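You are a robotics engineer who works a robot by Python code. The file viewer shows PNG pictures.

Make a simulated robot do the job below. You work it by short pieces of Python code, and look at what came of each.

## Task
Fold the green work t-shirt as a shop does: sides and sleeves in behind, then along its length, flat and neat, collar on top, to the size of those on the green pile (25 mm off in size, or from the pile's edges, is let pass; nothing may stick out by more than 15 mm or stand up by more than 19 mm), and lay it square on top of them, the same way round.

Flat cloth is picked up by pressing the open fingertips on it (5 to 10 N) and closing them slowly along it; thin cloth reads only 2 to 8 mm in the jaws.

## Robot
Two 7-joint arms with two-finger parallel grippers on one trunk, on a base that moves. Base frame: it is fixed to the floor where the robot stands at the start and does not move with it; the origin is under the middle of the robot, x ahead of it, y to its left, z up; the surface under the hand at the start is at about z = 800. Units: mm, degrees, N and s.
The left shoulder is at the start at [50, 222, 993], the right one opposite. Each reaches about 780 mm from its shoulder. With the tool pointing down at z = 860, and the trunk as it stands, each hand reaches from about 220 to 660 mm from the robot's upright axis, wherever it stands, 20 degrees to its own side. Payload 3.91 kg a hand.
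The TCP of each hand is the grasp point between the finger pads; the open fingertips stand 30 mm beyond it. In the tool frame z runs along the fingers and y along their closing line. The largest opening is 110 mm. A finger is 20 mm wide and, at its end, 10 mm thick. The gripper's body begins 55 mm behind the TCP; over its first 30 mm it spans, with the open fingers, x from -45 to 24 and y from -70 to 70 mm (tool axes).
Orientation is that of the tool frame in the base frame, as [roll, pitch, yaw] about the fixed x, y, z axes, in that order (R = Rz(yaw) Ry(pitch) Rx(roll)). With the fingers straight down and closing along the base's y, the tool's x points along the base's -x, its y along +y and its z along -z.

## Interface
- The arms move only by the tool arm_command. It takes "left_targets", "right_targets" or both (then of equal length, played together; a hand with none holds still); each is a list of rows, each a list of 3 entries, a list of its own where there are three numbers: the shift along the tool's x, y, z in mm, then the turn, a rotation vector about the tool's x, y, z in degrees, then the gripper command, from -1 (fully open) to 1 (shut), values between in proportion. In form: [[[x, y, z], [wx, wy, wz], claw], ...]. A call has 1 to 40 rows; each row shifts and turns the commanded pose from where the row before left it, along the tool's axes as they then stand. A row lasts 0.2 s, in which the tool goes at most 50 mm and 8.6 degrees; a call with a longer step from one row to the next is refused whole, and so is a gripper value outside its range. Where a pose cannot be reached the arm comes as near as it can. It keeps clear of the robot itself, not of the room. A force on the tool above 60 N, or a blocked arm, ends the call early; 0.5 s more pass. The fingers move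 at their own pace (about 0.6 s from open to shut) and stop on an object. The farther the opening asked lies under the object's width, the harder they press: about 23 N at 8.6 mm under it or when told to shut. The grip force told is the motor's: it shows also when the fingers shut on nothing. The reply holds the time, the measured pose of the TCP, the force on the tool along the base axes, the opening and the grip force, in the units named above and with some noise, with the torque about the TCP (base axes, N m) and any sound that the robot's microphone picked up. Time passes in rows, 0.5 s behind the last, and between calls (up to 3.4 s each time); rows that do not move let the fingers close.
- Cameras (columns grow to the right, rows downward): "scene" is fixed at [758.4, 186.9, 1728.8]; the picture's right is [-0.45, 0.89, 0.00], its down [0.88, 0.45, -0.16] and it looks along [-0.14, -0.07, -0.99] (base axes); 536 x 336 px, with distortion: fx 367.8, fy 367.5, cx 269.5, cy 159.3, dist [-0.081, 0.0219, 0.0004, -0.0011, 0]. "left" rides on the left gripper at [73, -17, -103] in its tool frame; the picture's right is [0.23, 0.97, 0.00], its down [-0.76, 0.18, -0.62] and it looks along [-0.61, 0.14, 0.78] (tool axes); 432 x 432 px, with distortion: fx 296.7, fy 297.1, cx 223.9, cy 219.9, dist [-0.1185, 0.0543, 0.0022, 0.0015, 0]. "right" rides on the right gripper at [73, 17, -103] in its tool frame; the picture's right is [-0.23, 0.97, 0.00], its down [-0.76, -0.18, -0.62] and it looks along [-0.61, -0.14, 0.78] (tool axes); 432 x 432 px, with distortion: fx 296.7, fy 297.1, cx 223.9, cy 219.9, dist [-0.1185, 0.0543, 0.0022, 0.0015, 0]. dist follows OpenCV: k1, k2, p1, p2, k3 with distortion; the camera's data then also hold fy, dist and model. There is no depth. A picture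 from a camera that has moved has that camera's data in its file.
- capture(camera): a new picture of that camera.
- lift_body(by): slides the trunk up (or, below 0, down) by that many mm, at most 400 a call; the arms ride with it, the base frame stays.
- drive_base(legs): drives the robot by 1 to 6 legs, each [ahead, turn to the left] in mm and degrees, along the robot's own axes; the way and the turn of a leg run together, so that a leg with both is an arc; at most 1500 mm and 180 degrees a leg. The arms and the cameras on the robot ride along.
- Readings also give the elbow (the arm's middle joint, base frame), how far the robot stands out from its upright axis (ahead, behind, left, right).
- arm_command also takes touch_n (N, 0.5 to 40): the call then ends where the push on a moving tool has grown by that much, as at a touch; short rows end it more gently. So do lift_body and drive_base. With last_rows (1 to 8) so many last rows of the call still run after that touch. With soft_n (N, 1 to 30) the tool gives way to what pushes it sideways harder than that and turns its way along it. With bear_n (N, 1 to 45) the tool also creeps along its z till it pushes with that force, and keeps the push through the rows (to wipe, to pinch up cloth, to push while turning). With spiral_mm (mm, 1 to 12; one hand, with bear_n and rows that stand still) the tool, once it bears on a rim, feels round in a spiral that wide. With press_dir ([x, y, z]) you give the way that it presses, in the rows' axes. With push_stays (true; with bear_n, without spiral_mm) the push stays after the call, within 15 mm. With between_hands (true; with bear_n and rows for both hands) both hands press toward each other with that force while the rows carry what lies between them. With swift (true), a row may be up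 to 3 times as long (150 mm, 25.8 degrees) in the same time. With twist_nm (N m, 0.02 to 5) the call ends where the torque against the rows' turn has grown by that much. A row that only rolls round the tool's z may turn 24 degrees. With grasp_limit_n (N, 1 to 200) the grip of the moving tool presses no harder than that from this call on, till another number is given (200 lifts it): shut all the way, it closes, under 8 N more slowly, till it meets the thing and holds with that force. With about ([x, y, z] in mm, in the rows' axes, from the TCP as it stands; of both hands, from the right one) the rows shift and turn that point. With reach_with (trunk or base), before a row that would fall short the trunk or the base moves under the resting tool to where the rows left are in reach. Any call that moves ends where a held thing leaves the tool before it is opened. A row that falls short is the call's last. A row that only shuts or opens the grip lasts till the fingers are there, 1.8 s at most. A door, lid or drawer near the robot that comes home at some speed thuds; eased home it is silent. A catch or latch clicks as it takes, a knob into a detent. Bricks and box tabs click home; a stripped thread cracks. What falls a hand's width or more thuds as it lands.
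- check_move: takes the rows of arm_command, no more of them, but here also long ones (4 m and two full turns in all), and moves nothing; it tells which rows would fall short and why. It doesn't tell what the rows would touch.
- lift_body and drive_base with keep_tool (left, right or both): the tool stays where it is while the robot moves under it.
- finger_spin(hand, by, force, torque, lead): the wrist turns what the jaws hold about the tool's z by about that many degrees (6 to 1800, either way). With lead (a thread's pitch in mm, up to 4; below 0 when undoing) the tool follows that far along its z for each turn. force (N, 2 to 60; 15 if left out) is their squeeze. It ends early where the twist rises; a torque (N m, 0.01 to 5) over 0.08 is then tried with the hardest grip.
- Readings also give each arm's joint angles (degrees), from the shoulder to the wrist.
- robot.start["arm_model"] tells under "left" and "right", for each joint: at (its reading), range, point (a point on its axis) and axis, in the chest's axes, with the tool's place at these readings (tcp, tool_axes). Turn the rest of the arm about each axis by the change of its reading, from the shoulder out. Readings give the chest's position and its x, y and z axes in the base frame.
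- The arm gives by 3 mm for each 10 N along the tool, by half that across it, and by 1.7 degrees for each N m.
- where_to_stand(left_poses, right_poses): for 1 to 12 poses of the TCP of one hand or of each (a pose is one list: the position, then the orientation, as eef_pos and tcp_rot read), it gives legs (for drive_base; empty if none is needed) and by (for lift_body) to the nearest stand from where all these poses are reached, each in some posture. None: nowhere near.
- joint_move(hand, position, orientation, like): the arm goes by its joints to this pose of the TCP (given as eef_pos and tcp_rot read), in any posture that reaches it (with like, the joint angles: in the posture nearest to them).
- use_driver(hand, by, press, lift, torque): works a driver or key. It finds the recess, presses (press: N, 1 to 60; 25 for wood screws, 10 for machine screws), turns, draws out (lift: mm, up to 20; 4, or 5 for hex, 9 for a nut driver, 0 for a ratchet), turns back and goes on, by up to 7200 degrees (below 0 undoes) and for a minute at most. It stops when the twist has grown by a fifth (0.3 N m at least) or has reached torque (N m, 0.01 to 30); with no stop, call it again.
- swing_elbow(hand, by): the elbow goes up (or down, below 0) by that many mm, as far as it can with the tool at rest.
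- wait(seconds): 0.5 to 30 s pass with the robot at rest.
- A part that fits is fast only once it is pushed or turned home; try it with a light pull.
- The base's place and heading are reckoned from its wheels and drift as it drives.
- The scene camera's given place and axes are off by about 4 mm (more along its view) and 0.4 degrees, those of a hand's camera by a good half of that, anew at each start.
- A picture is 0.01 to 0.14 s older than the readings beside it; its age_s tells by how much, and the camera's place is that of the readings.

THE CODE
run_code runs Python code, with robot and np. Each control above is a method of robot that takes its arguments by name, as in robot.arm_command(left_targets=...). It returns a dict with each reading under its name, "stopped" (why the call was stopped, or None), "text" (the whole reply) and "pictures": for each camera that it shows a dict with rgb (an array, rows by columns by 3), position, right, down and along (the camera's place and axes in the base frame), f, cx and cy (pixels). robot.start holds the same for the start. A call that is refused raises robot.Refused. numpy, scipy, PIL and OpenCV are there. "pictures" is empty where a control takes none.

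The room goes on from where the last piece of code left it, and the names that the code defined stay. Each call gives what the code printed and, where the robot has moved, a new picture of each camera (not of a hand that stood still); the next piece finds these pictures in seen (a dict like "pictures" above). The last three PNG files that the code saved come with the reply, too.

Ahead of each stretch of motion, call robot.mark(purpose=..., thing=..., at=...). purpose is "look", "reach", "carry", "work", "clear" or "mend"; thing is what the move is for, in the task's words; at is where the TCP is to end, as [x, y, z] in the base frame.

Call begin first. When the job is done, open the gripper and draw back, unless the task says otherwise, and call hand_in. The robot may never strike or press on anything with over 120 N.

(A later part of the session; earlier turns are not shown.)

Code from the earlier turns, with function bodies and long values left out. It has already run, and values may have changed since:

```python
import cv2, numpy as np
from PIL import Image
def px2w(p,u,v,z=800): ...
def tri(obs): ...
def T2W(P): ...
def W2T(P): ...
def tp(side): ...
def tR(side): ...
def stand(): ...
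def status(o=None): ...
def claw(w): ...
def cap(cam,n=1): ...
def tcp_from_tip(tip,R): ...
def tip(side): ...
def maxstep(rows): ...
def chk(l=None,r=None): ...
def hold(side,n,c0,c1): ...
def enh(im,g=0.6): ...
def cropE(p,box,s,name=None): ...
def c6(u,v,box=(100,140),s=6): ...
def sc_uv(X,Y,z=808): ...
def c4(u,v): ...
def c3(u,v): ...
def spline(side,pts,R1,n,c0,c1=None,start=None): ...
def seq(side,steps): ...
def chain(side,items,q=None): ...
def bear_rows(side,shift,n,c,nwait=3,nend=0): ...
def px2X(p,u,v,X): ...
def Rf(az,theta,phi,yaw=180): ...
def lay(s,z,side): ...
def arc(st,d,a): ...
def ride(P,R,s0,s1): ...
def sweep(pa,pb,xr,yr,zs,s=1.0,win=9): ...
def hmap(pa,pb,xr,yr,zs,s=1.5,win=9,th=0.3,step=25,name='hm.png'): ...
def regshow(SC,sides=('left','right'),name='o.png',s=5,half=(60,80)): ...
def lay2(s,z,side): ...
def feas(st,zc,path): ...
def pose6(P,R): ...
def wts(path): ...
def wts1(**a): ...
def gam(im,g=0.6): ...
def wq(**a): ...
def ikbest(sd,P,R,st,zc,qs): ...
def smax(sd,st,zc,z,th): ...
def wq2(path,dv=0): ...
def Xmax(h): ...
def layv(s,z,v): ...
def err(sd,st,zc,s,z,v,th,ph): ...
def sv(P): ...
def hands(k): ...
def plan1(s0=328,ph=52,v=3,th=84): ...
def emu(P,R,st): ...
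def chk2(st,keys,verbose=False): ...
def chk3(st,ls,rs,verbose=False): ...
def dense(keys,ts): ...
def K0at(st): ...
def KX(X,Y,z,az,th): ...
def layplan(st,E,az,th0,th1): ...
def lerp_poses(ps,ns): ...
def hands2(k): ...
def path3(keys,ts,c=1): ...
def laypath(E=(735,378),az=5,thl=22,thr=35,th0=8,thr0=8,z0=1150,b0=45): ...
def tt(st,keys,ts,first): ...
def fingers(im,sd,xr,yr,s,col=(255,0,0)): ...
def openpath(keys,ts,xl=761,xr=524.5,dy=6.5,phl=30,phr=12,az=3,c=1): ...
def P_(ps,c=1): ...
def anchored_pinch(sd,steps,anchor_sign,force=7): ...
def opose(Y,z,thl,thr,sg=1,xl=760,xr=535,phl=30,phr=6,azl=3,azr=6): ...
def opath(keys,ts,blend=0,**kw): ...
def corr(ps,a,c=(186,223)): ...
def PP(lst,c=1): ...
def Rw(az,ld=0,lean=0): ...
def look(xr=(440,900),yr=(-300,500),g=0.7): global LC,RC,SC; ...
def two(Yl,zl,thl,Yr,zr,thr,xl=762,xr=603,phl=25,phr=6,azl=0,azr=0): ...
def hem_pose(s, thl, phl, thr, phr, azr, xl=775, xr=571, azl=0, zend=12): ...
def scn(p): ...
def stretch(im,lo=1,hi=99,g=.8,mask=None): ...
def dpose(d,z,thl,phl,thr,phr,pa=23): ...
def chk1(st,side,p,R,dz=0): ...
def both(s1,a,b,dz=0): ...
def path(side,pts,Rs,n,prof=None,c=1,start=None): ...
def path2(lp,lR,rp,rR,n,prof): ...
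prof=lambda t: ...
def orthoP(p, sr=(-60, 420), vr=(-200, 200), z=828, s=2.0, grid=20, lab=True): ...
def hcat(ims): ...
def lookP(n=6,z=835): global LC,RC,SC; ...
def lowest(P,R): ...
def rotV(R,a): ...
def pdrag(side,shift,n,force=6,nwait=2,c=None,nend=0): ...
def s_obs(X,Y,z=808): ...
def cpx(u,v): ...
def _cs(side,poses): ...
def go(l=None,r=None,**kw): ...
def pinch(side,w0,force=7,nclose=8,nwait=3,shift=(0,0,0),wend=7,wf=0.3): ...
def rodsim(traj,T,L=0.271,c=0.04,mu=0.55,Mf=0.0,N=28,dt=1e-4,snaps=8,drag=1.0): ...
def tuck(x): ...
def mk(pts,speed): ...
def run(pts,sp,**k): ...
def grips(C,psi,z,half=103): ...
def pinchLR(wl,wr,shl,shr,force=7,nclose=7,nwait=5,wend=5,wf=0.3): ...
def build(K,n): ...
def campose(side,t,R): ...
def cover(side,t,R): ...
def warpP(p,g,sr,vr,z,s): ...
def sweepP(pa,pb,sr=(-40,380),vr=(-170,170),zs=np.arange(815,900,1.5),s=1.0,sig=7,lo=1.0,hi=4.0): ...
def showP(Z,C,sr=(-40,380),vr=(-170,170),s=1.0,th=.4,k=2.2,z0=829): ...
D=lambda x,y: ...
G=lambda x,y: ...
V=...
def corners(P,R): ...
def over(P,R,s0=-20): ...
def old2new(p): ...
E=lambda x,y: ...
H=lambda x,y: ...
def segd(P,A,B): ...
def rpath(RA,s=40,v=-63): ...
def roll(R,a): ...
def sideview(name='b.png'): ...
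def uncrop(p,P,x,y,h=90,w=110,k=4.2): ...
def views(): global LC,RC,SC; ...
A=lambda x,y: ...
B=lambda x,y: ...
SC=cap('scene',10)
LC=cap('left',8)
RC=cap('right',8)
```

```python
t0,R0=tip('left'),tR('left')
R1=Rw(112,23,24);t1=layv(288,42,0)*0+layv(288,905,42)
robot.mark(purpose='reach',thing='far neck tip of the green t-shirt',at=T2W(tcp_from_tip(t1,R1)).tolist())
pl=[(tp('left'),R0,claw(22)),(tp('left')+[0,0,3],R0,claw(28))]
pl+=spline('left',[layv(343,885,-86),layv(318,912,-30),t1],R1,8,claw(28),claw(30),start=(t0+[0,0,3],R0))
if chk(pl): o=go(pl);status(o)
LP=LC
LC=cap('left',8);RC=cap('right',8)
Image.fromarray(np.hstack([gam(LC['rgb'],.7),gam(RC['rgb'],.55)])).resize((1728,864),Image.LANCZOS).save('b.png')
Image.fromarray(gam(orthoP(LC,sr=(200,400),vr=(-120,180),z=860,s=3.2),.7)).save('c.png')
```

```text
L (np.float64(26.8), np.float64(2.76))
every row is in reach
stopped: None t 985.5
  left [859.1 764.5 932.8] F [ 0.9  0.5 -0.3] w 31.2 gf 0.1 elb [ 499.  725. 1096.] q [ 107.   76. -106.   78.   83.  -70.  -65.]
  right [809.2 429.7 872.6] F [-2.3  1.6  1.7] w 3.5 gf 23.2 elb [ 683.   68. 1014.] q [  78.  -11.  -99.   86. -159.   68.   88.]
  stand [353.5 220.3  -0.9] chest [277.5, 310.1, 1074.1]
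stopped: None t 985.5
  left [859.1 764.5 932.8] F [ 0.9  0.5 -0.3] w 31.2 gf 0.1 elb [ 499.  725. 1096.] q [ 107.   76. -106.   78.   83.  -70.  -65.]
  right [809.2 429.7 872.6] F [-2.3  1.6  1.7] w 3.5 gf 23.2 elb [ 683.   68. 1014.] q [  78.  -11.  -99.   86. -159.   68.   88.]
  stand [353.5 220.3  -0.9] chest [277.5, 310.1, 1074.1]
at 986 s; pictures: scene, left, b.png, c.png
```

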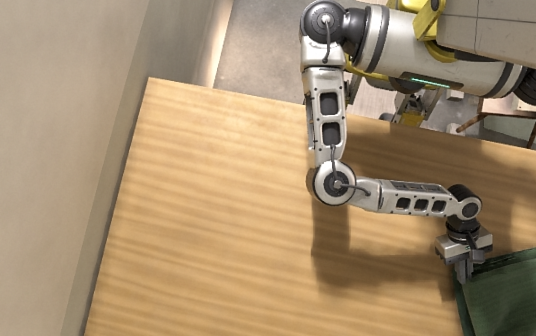

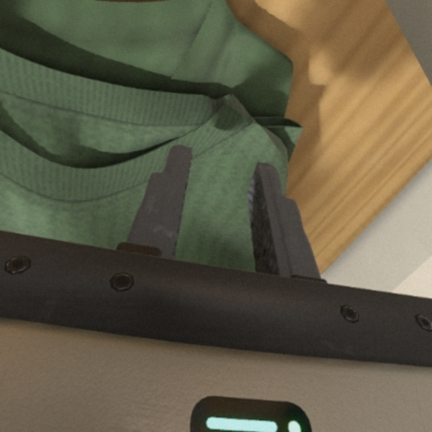

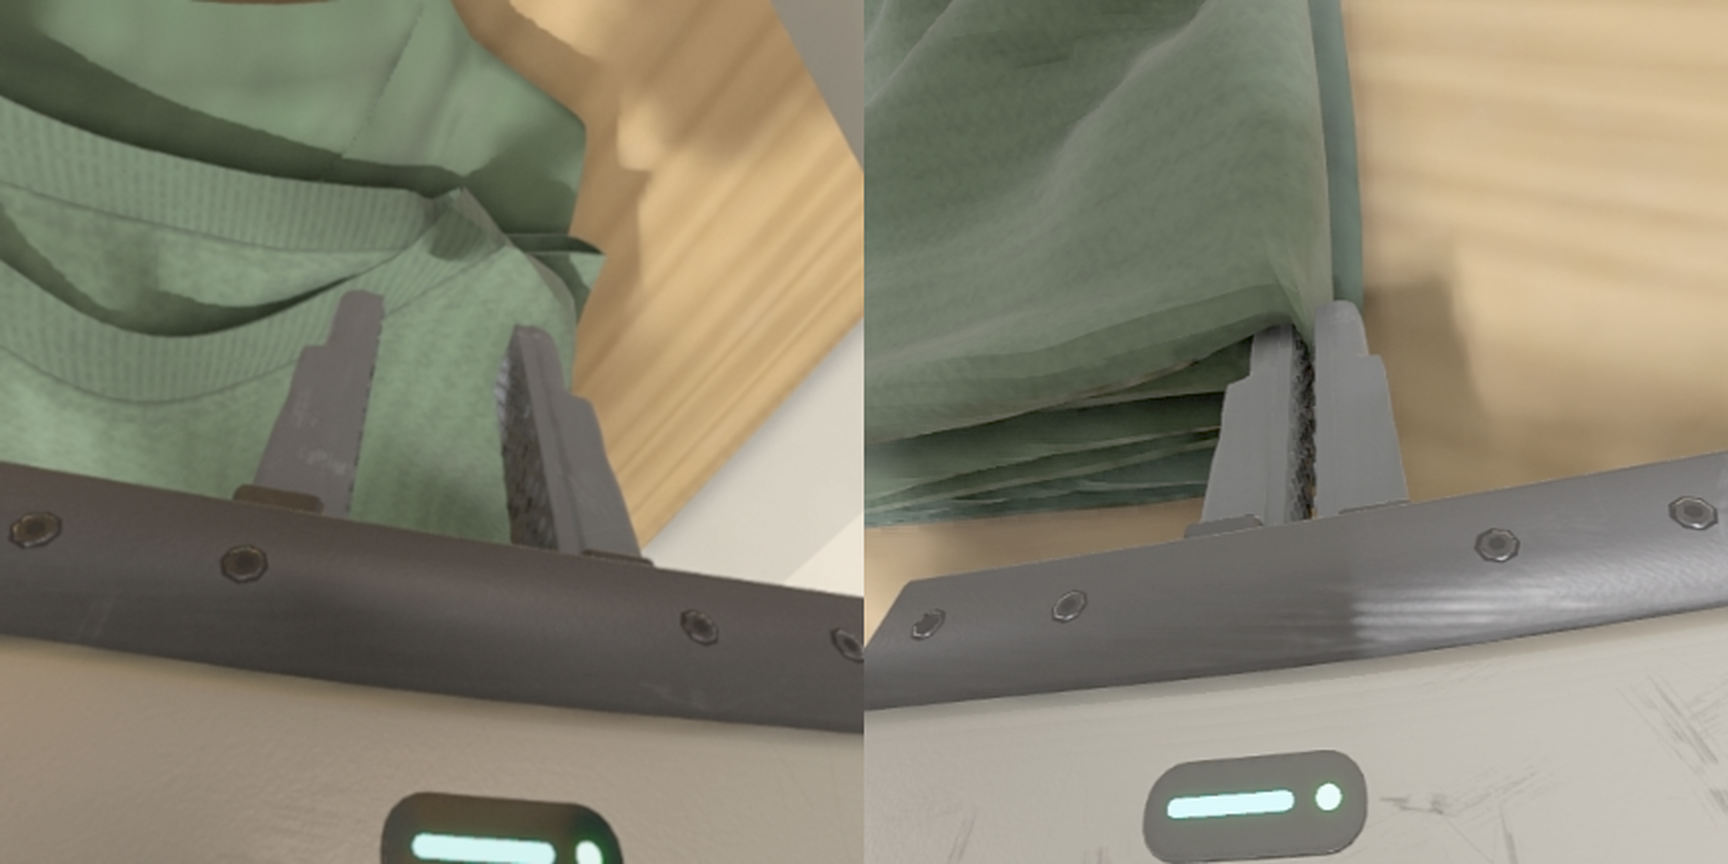

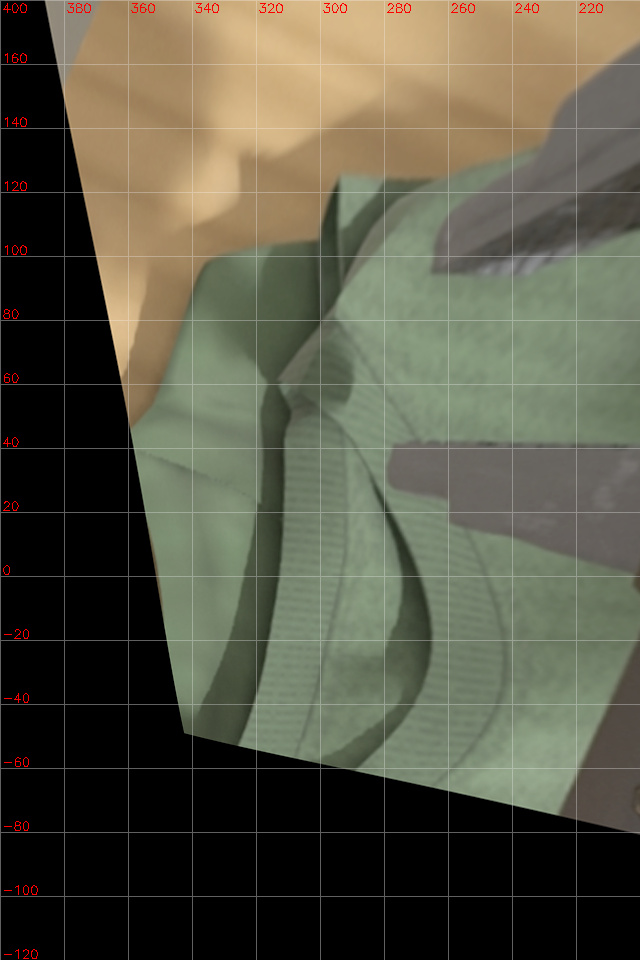

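```python
Image.fromarray(hcat([cv2.resize(gam(LP['rgb'][200:300,340:432],.6),None,fx=7,fy=7,interpolation=cv2.INTER_CUBIC),cv2.resize(gam(LC['rgb'][60:160,180:310],.7),None,fx=7,fy=7,interpolation=cv2.INTER_CUBIC)])).save('a.png')
P,e=tri([(LP,419,243),(LC,231,94)]);print(sv(W2T(P)),e)
Z,C=sweepP(LP,LC,sr=(240,380),vr=(-100,120),zs=np.arange(825,900,1.5),sig=5)
Image.fromarray(showP(Z,C,sr=(240,380),vr=(-100,120),k=3.5,z0=839)).save('c.png')
```

```text
[310.3020126   64.84803232 852.6002494 ] [0.44068025491656376, 0.440680254916668]
at 986 s; pictures: a.png, c.png
```

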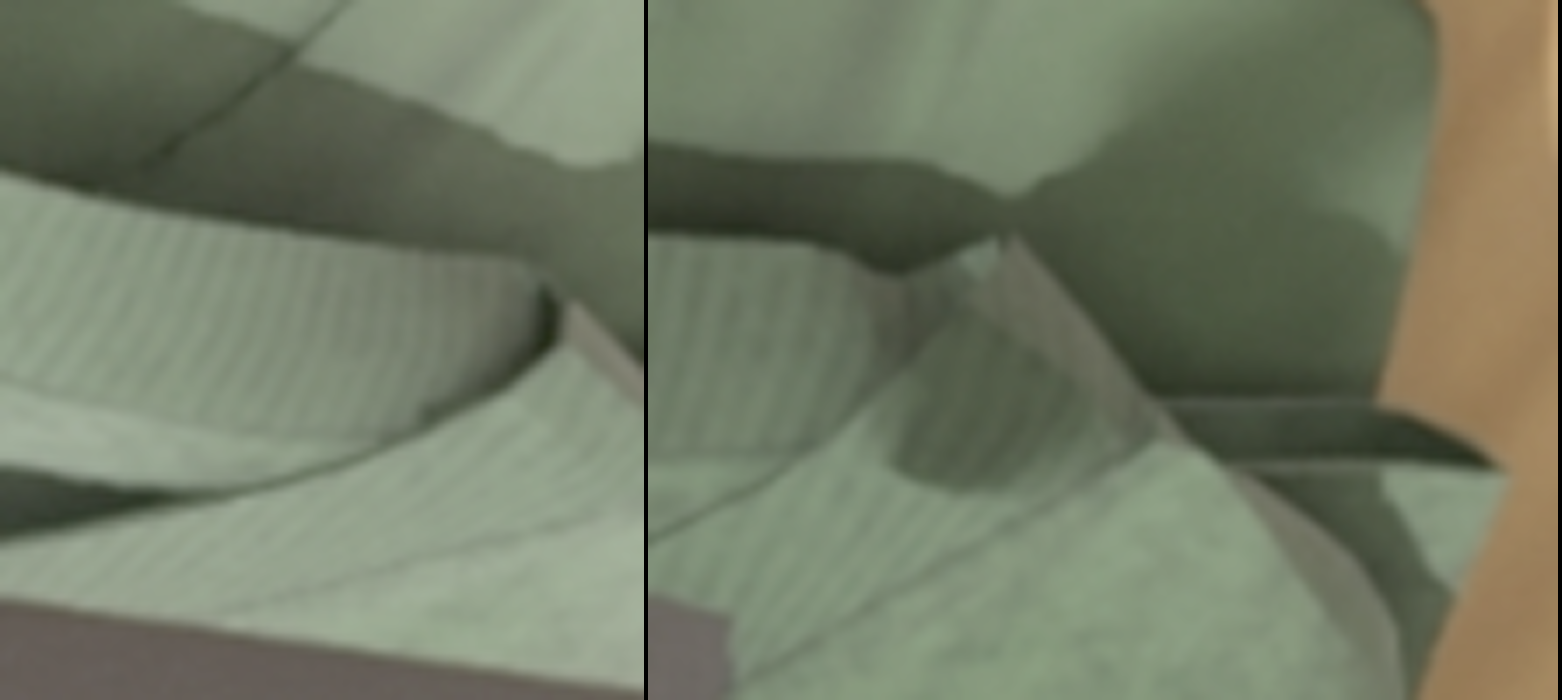

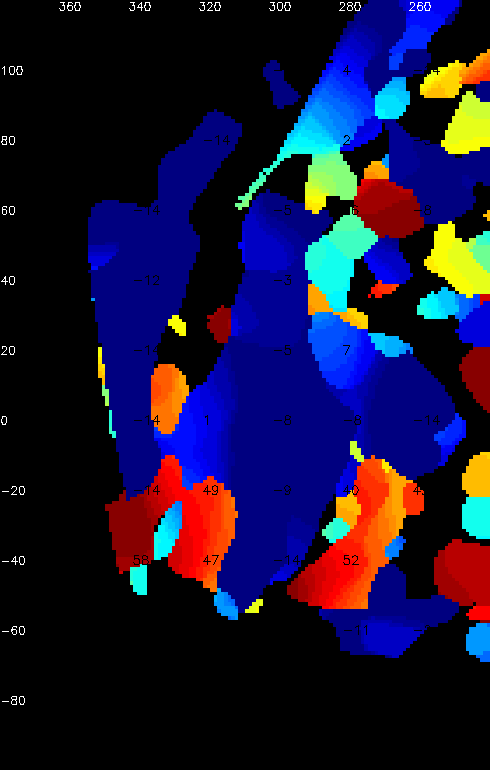

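```python
for a,b in [((421.4,243.3),(232,93.9)),((420.7,249.3),(225.3,104.3)),((417.9,240.7),(216,98.9))]:
    P,e=tri([(LP,*a),(LC,*b)]);print(sv(W2T(P)).round(1),np.round(e,1))
for lean in (12,16,20,24):
    R=Rw(112,23,lean)
    print(lean,[chk1(stand(),'left',layv(s,z,v),R) for s,z,v in [(304,848,62),(350,852,58)]])
```

```text
[311.2  64.8 854.2] [0.1 0.1]
[308.1  59.7 859.9] [2. 2.]
[311.8  54.7 857.3] [3.7 3.7]
12 [(0, ''), (0, '')]
16 [(0, ''), (0, '')]
20 [(0, ''), (0, '')]
24 [(0, ''), (0, '')]
at 986 s; pictures: scene
```

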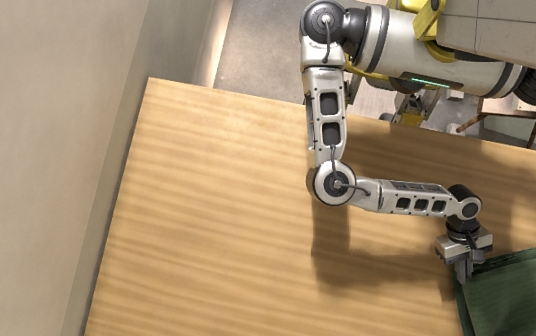

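```python
R1=Rw(112,23,13);t1=layv(303,848,63)
robot.mark(purpose='reach',thing='far neck tip of the green t-shirt',at=T2W(tcp_from_tip(t1,R1)).tolist())
pl=spline('left',[layv(300,880,58),t1],R1,6,claw(31),claw(30))
if chk(pl): o=go(pl)
print(sv(tip('left')))
LC=cap('left',4)
Image.fromarray(gam(LC['rgb'],.7)).resize((1000,1000),Image.LANCZOS).save('b.png')
```

```text
L (np.float64(12.7), np.float64(2.18))
every row is in reach
stopped: None t 987.3
  left [877.6 788.8 877.4] F [ 1.8 -0.3  2.3] w 30.0 gf 0.1 elb [ 559.  698. 1087.] q [  97.   64. -105.   53.   95.  -71.  -78.]
  right [809.1 429.7 872.6] F [-2.7  1.8  1.4] w 3.5 gf 23.1 elb [ 683.   68. 1014.] q [  78.  -11.  -99.   86. -159.   68.   88.]
  stand [353.5 220.3  -0.9] chest [277.5, 310.1, 1074.1]
[302.40437805  62.93291326 848.2167681 ]
at 987 s; pictures: scene, left, b.png
```

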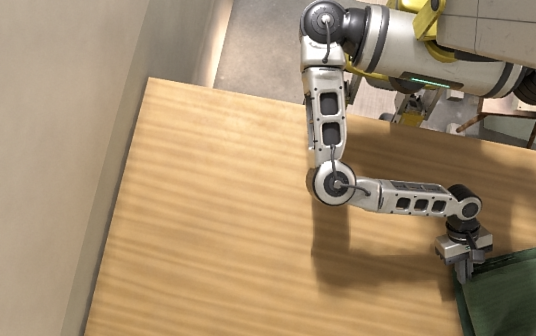

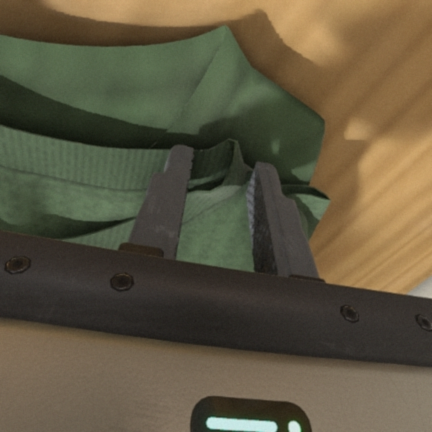

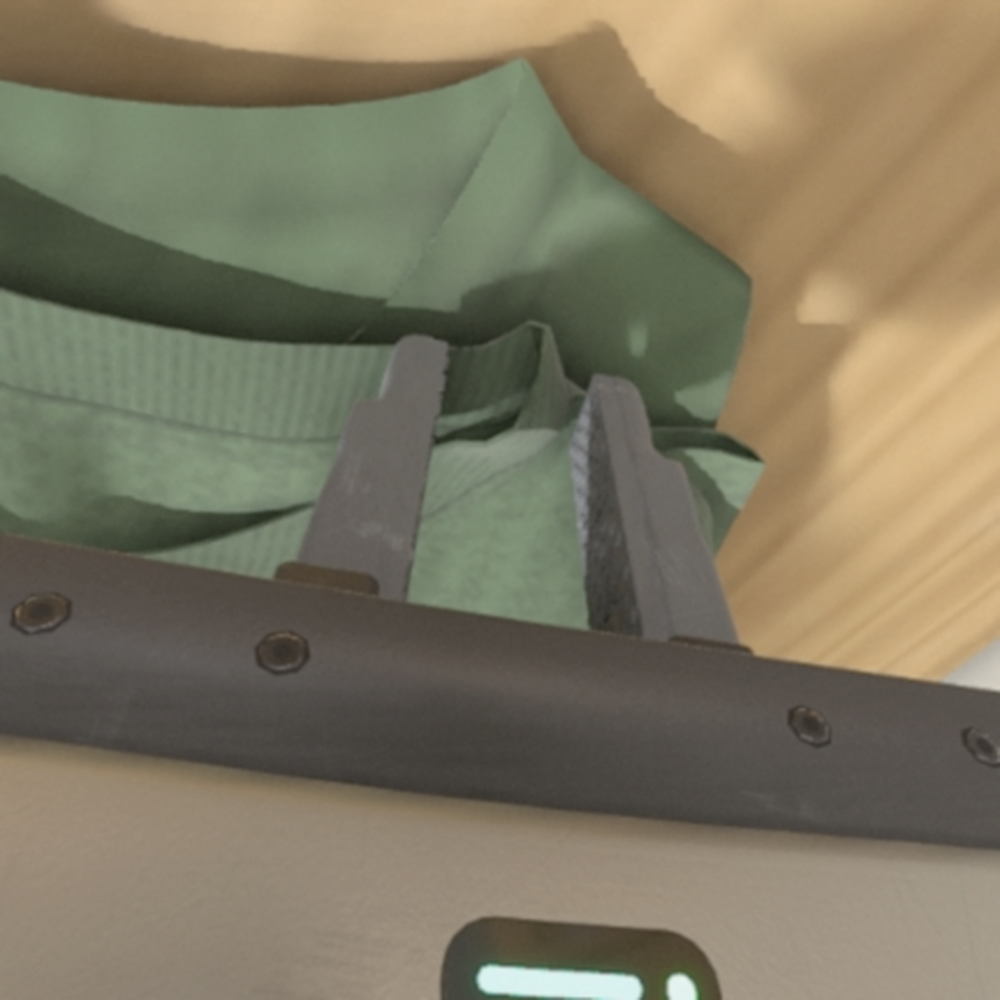

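```python
R1=tR('left')
pl=seq('left',[(layv(304,845,64),R1,4,8),(layv(304,845,64),R1,2,0.3),(layv(304,845,64),R1,2,0.3)])
o=go(pl)
LC=cap('left',4)
Image.fromarray(gam(LC['rgb'],.7)).resize((1000,1000),Image.LANCZOS).save('b.png')
```

```text
stopped: None t 990.8
  left [878.3 791.4 874.2] F [ 1.9 -1.2  1.6] w 2.7 gf 23.1 elb [ 561.  696. 1085.] q [  96.   63. -105.   51.   96.  -71.  -79.]
  right [809.1 429.6 872.6] F [-2.7  1.7  1.7] w 3.5 gf 23.0 elb [ 683.   68. 1014.] q [  78.  -11.  -99.   86. -159.   68.   88.]
  stand [353.5 220.3  -0.9] chest [277.4, 310.1, 1074.1]
at 991 s; pictures: scene, left, b.png
```

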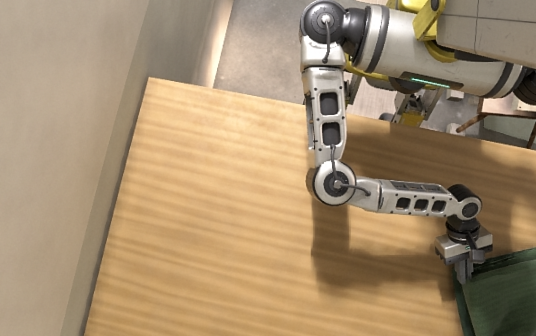

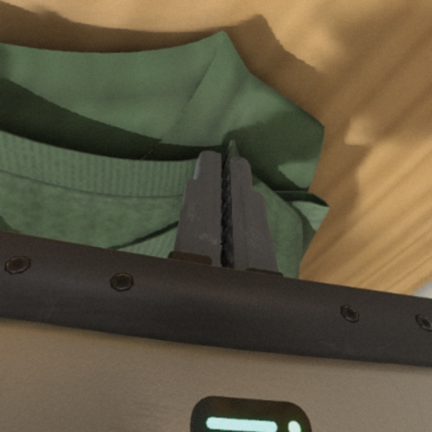

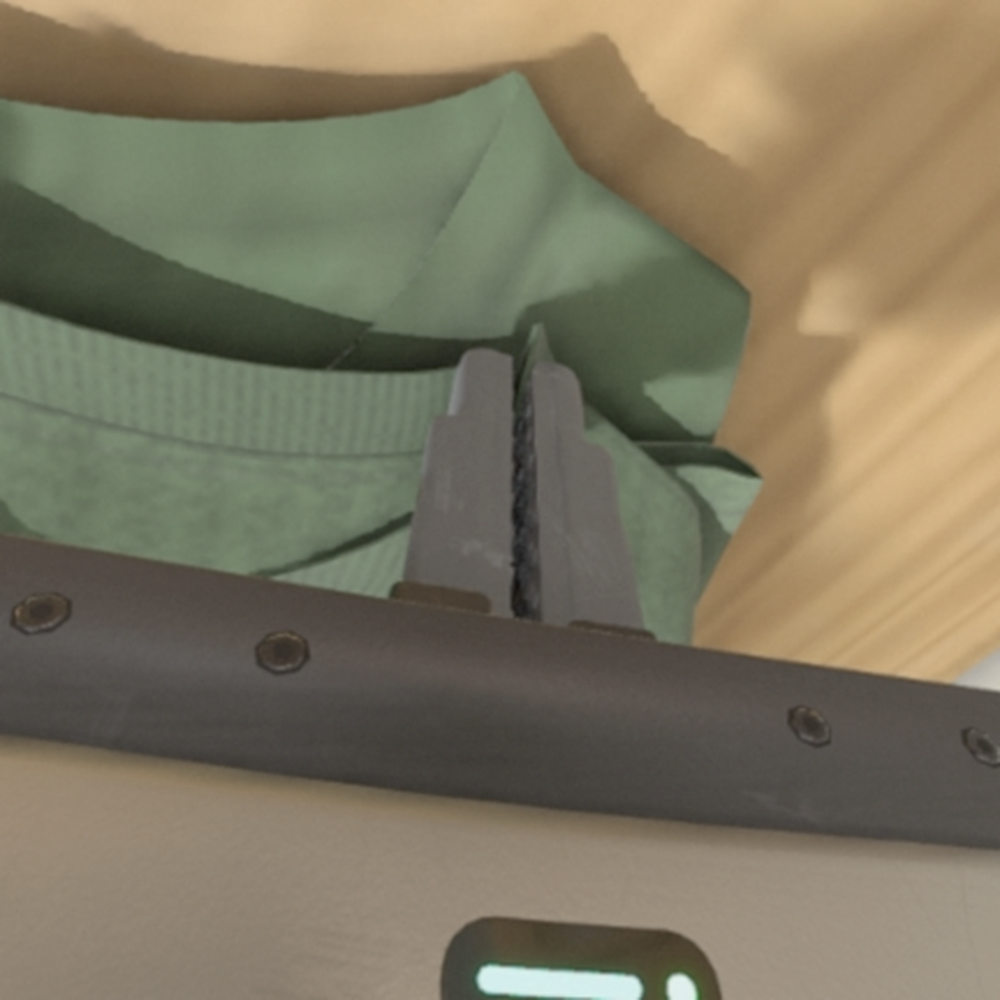

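```python
R1=tR('left');t1=layv(347,851,61)
robot.mark(purpose='work',thing='far neck tip of the green t-shirt',at=T2W(tcp_from_tip(t1,R1)).tolist())
pl=spline('left',[layv(314,858,64),layv(333,859,62),t1],R1,10,1,1)
if chk(pl): o=go(pl)
print(sv(tip('left')))
LC=cap('left',6);RC=cap('right',8);SC=cap('scene',8)
Image.fromarray(np.hstack([gam(LC['rgb'],.7),gam(RC['rgb'],.55)])).resize((1728,864),Image.LANCZOS).save('b.png')
Image.fromarray(gam(orthoP(scn(SC),sr=(-80,240),vr=(-200,100),z=855,s=2.4),.6)).save('c.png')
```

```text
L (np.float64(6.5), np.float64(0.0))
every row is in reach
stopped: None t 993.2
  left [858.4 828.9 880.8] F [ 1.8  0.2 -1.5] w 2.7 gf 23.1 elb [ 552.  701. 1089.] q [ 100.   65. -110.   46.  100.  -72.  -87.]
  right [809.1 429.7 872.7] F [-3.   1.4  2.5] w 3.5 gf 22.4 elb [ 683.   68. 1013.] q [  79.  -11.  -98.   86. -159.   68.   88.]
  stand [353.4 220.4  -0.9] chest [277.5, 310.1, 1071.7]
[346.74280072  60.92890769 851.5926774 ]
at 994 s; pictures: scene, left, b.png, c.png
```

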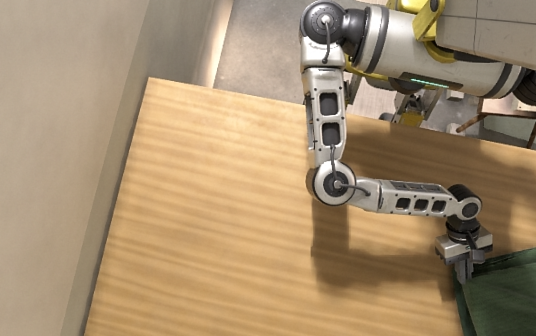

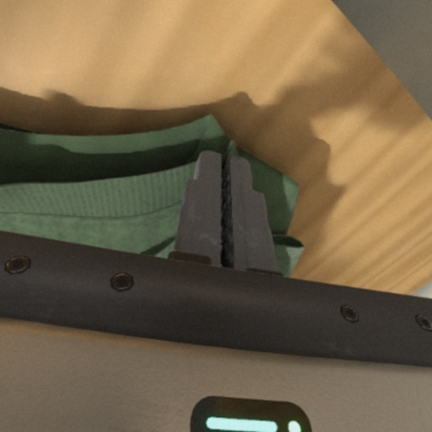

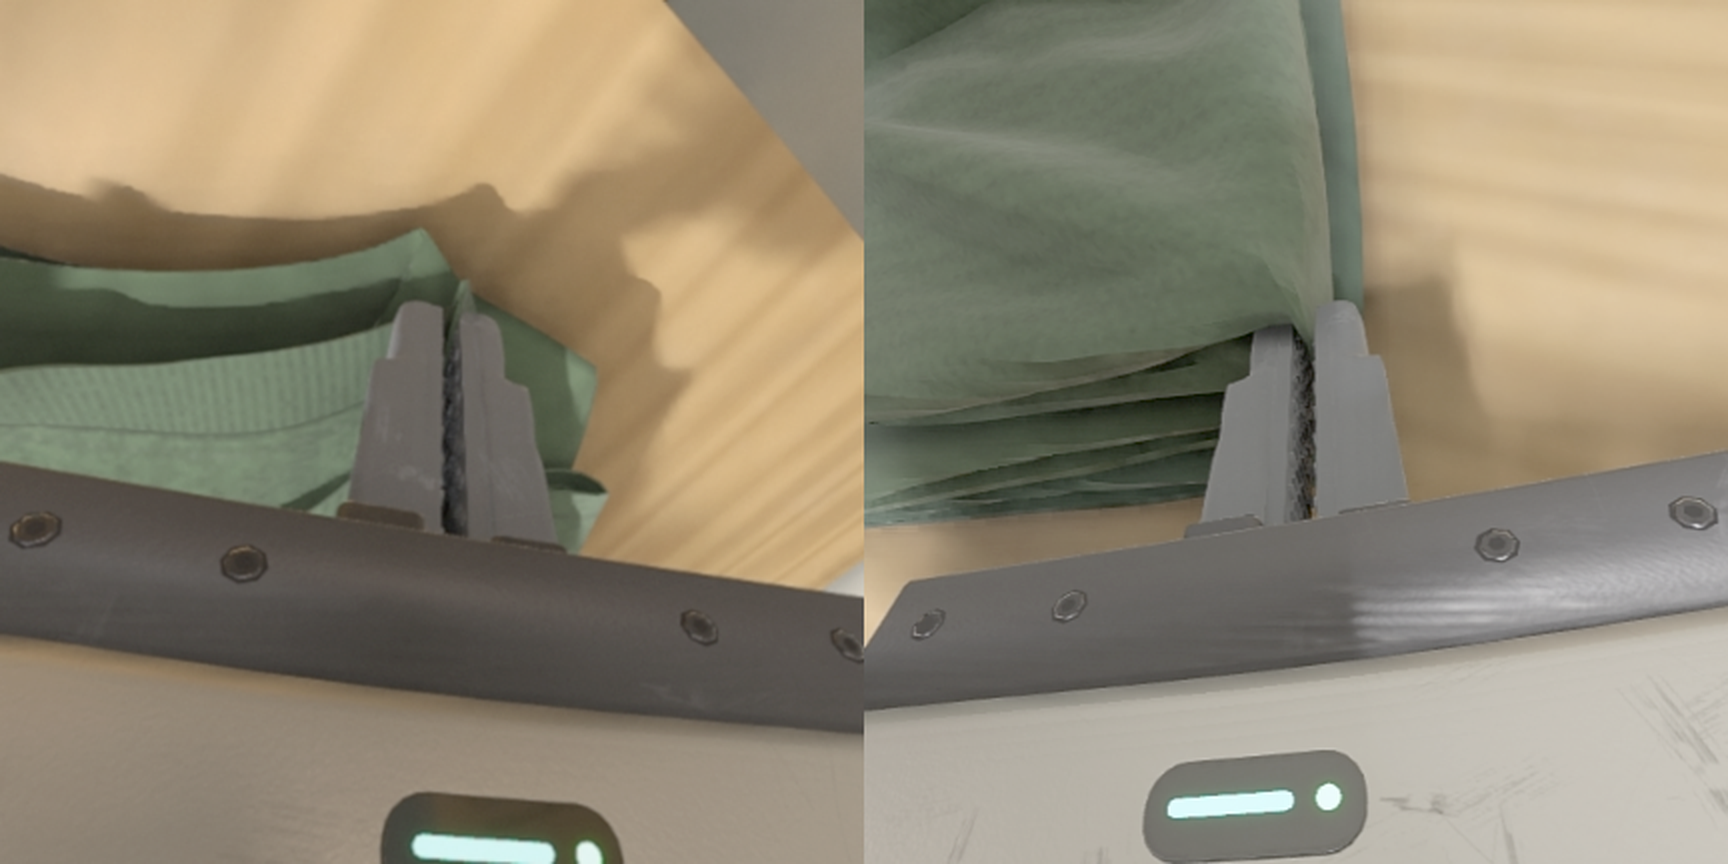

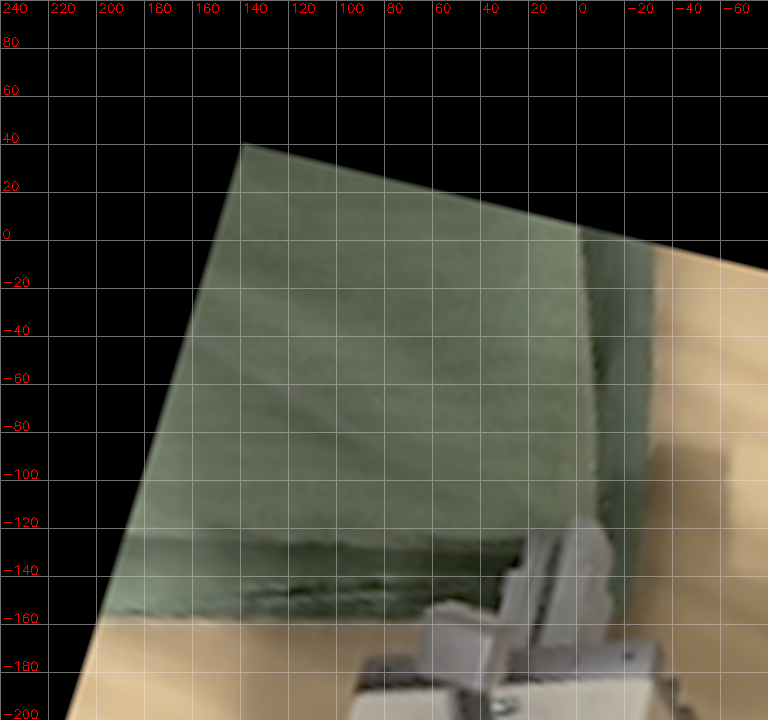

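```python
tl,Rl=tip('left'),tR('left');tr_,Rr=tip('right'),tR('right')
RL=Rw(24,24,44);TL=layv(225,1030,-90)
robot.mark(purpose='clear',thing='green t-shirt',at=T2W(tcp_from_tip(TL,RL)).tolist())
L=[(tcp_from_tip(tl+[0,0,-3],Rl),Rl,claw(14)),(tcp_from_tip(tl+[0,0,-3],Rl),Rl,claw(26)),(tcp_from_tip(tl+[0,0,4],Rl),Rl,claw(28))]
L+=spline('left',[layv(340,900,50),layv(290,980,-20),TL],RL,19,claw(28),claw(100),start=(tl+[0,0,4],Rl))
Rr1=Rw(20,30,60)
Rr_=[(tp('right'),Rr,claw(0.3))]*2+[(tp('right'),Rr,claw(12)),(tp('right'),Rr,claw(16))]
Rr_+=[(tcp_from_tip(tr_-V*d+[0,0,dz],Rr),Rr,claw(16)) for d,dz in[(4,0),(10,0),(18,1),(28,4)]]
Rr_+=spline('right',[layv(-10,885,-185),layv(-25,915,-215)],Rr1,14,claw(16),claw(90),start=(tr_-V*28+[0,0,4],Rr))
print(len(L),len(Rr_))
if chk(L,Rr_): o=go(L,Rr_)
LC=cap('left',8);RC=cap('right',8);SC=cap('scene',8)
Image.fromarray(np.hstack([gam(LC['rgb'],.7),gam(RC['rgb'],.55)])).resize((1728,864),Image.LANCZOS).save('b.png')
Image.fromarray(gam(orthoP(LC,sr=(-60,400),vr=(-200,200),z=850,s=2.4),.7)).save('c.png')
```

```text
22 22
L (np.float64(18.3), np.float64(5.84))
R (np.float64(10.4), np.float64(0.57))
every row is in reach
stopped: None t 998.3
  left [ 754.8  651.4 1050.8] F [2.3 0.6 0.2] w 99.5 gf 0.1 elb [ 413.  740. 1071.] q [ 123.   94.  -96.  127.   68.  -88. -126.]
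  right [734.1 367.7 929.3] F [-3.6  1.2  1.9] w 89.7 gf 0.1 elb [ 694.   17. 1034.] q [  83.   -1.  -95.  115. -158.   85.   99.]
  stand [353.5 220.3  -0.9] chest [277.5, 310.1, 1072.6]
at 998 s; pictures: scene, right, left, b.png, c.png
```

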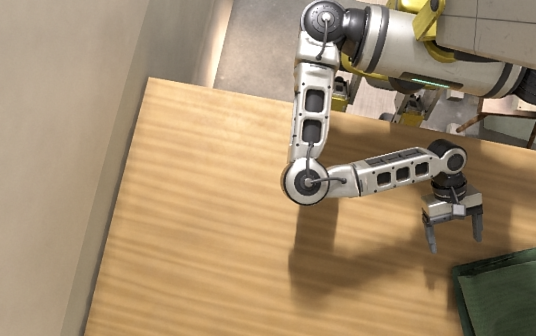

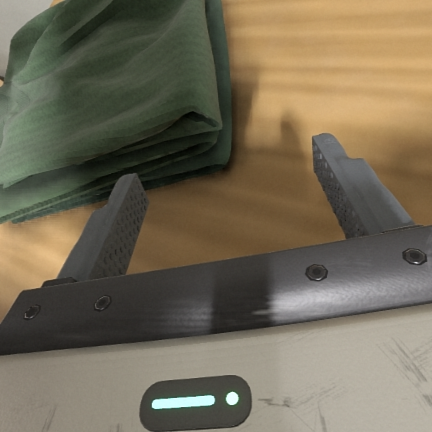

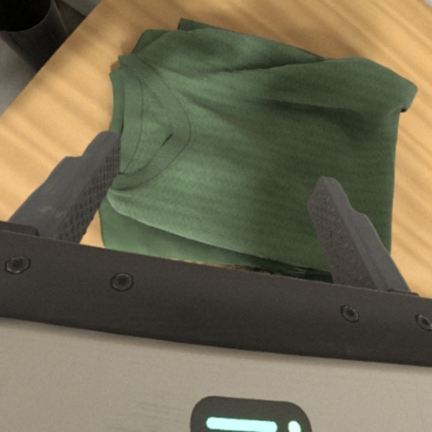

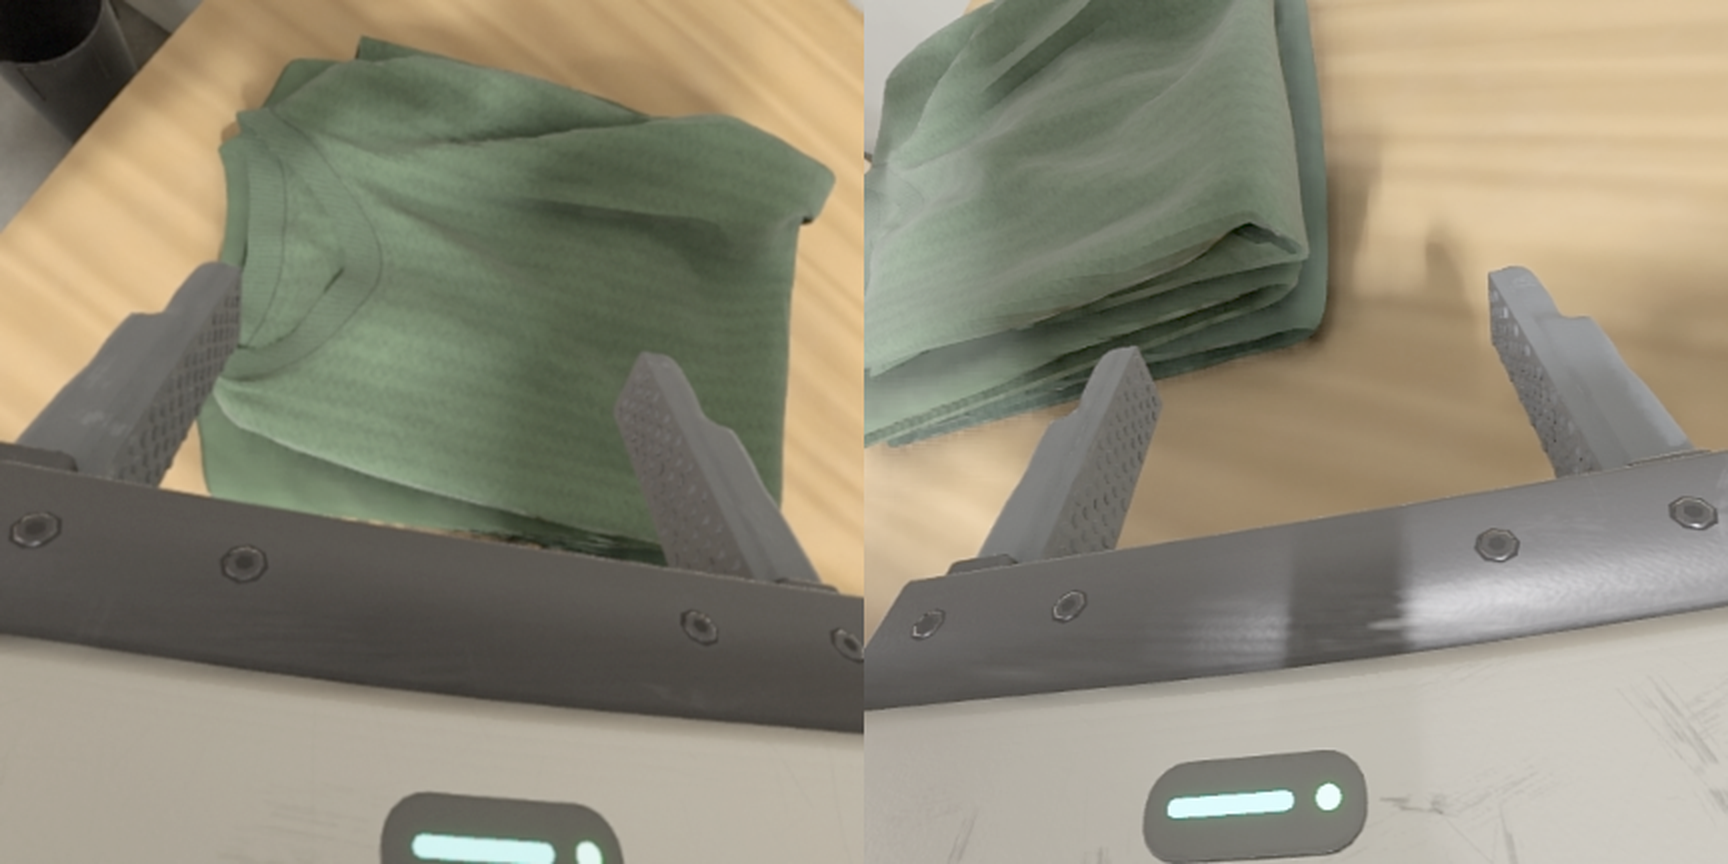

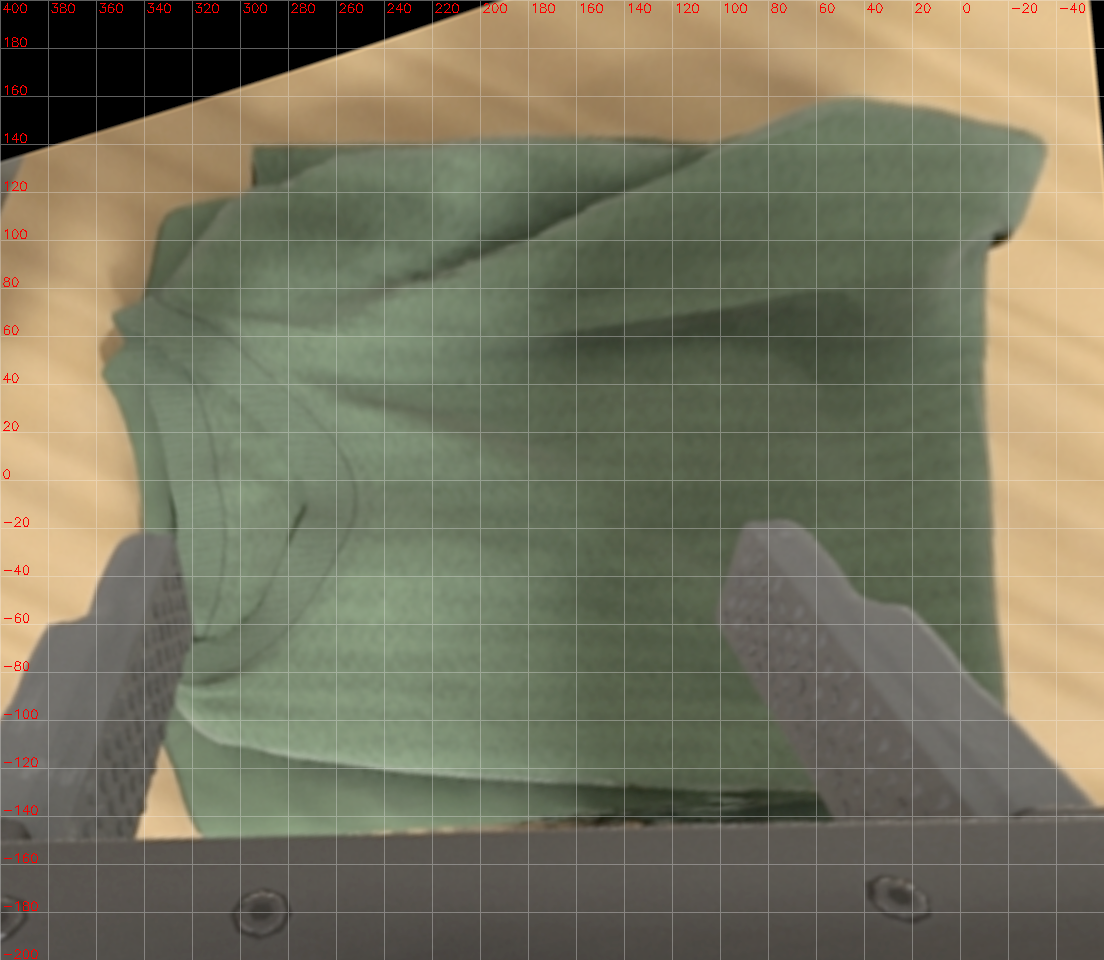

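```python
LC=cap('left',20);RC=cap('right',20);LC_A,RC_A=LC,RC
Z,C=sweepP(LC,RC,zs=np.arange(825,925,1.5),sig=8)
Image.fromarray(showP(Z,C,k=2.6,z0=829,th=.35)).save('c.png')
Image.fromarray(cv2.resize(gam(LC['rgb'][0:290,80:432],.6),None,fx=4,fy=4,interpolation=cv2.INTER_CUBIC)).save('a.png')
Image.fromarray(cv2.resize(gam(RC['rgb'][0:240,0:260],.5),None,fx=4.5,fy=4.5,interpolation=cv2.INTER_CUBIC)).save('b.png')
```

```text
at 998 s; pictures: c.png, a.png, b.png
```

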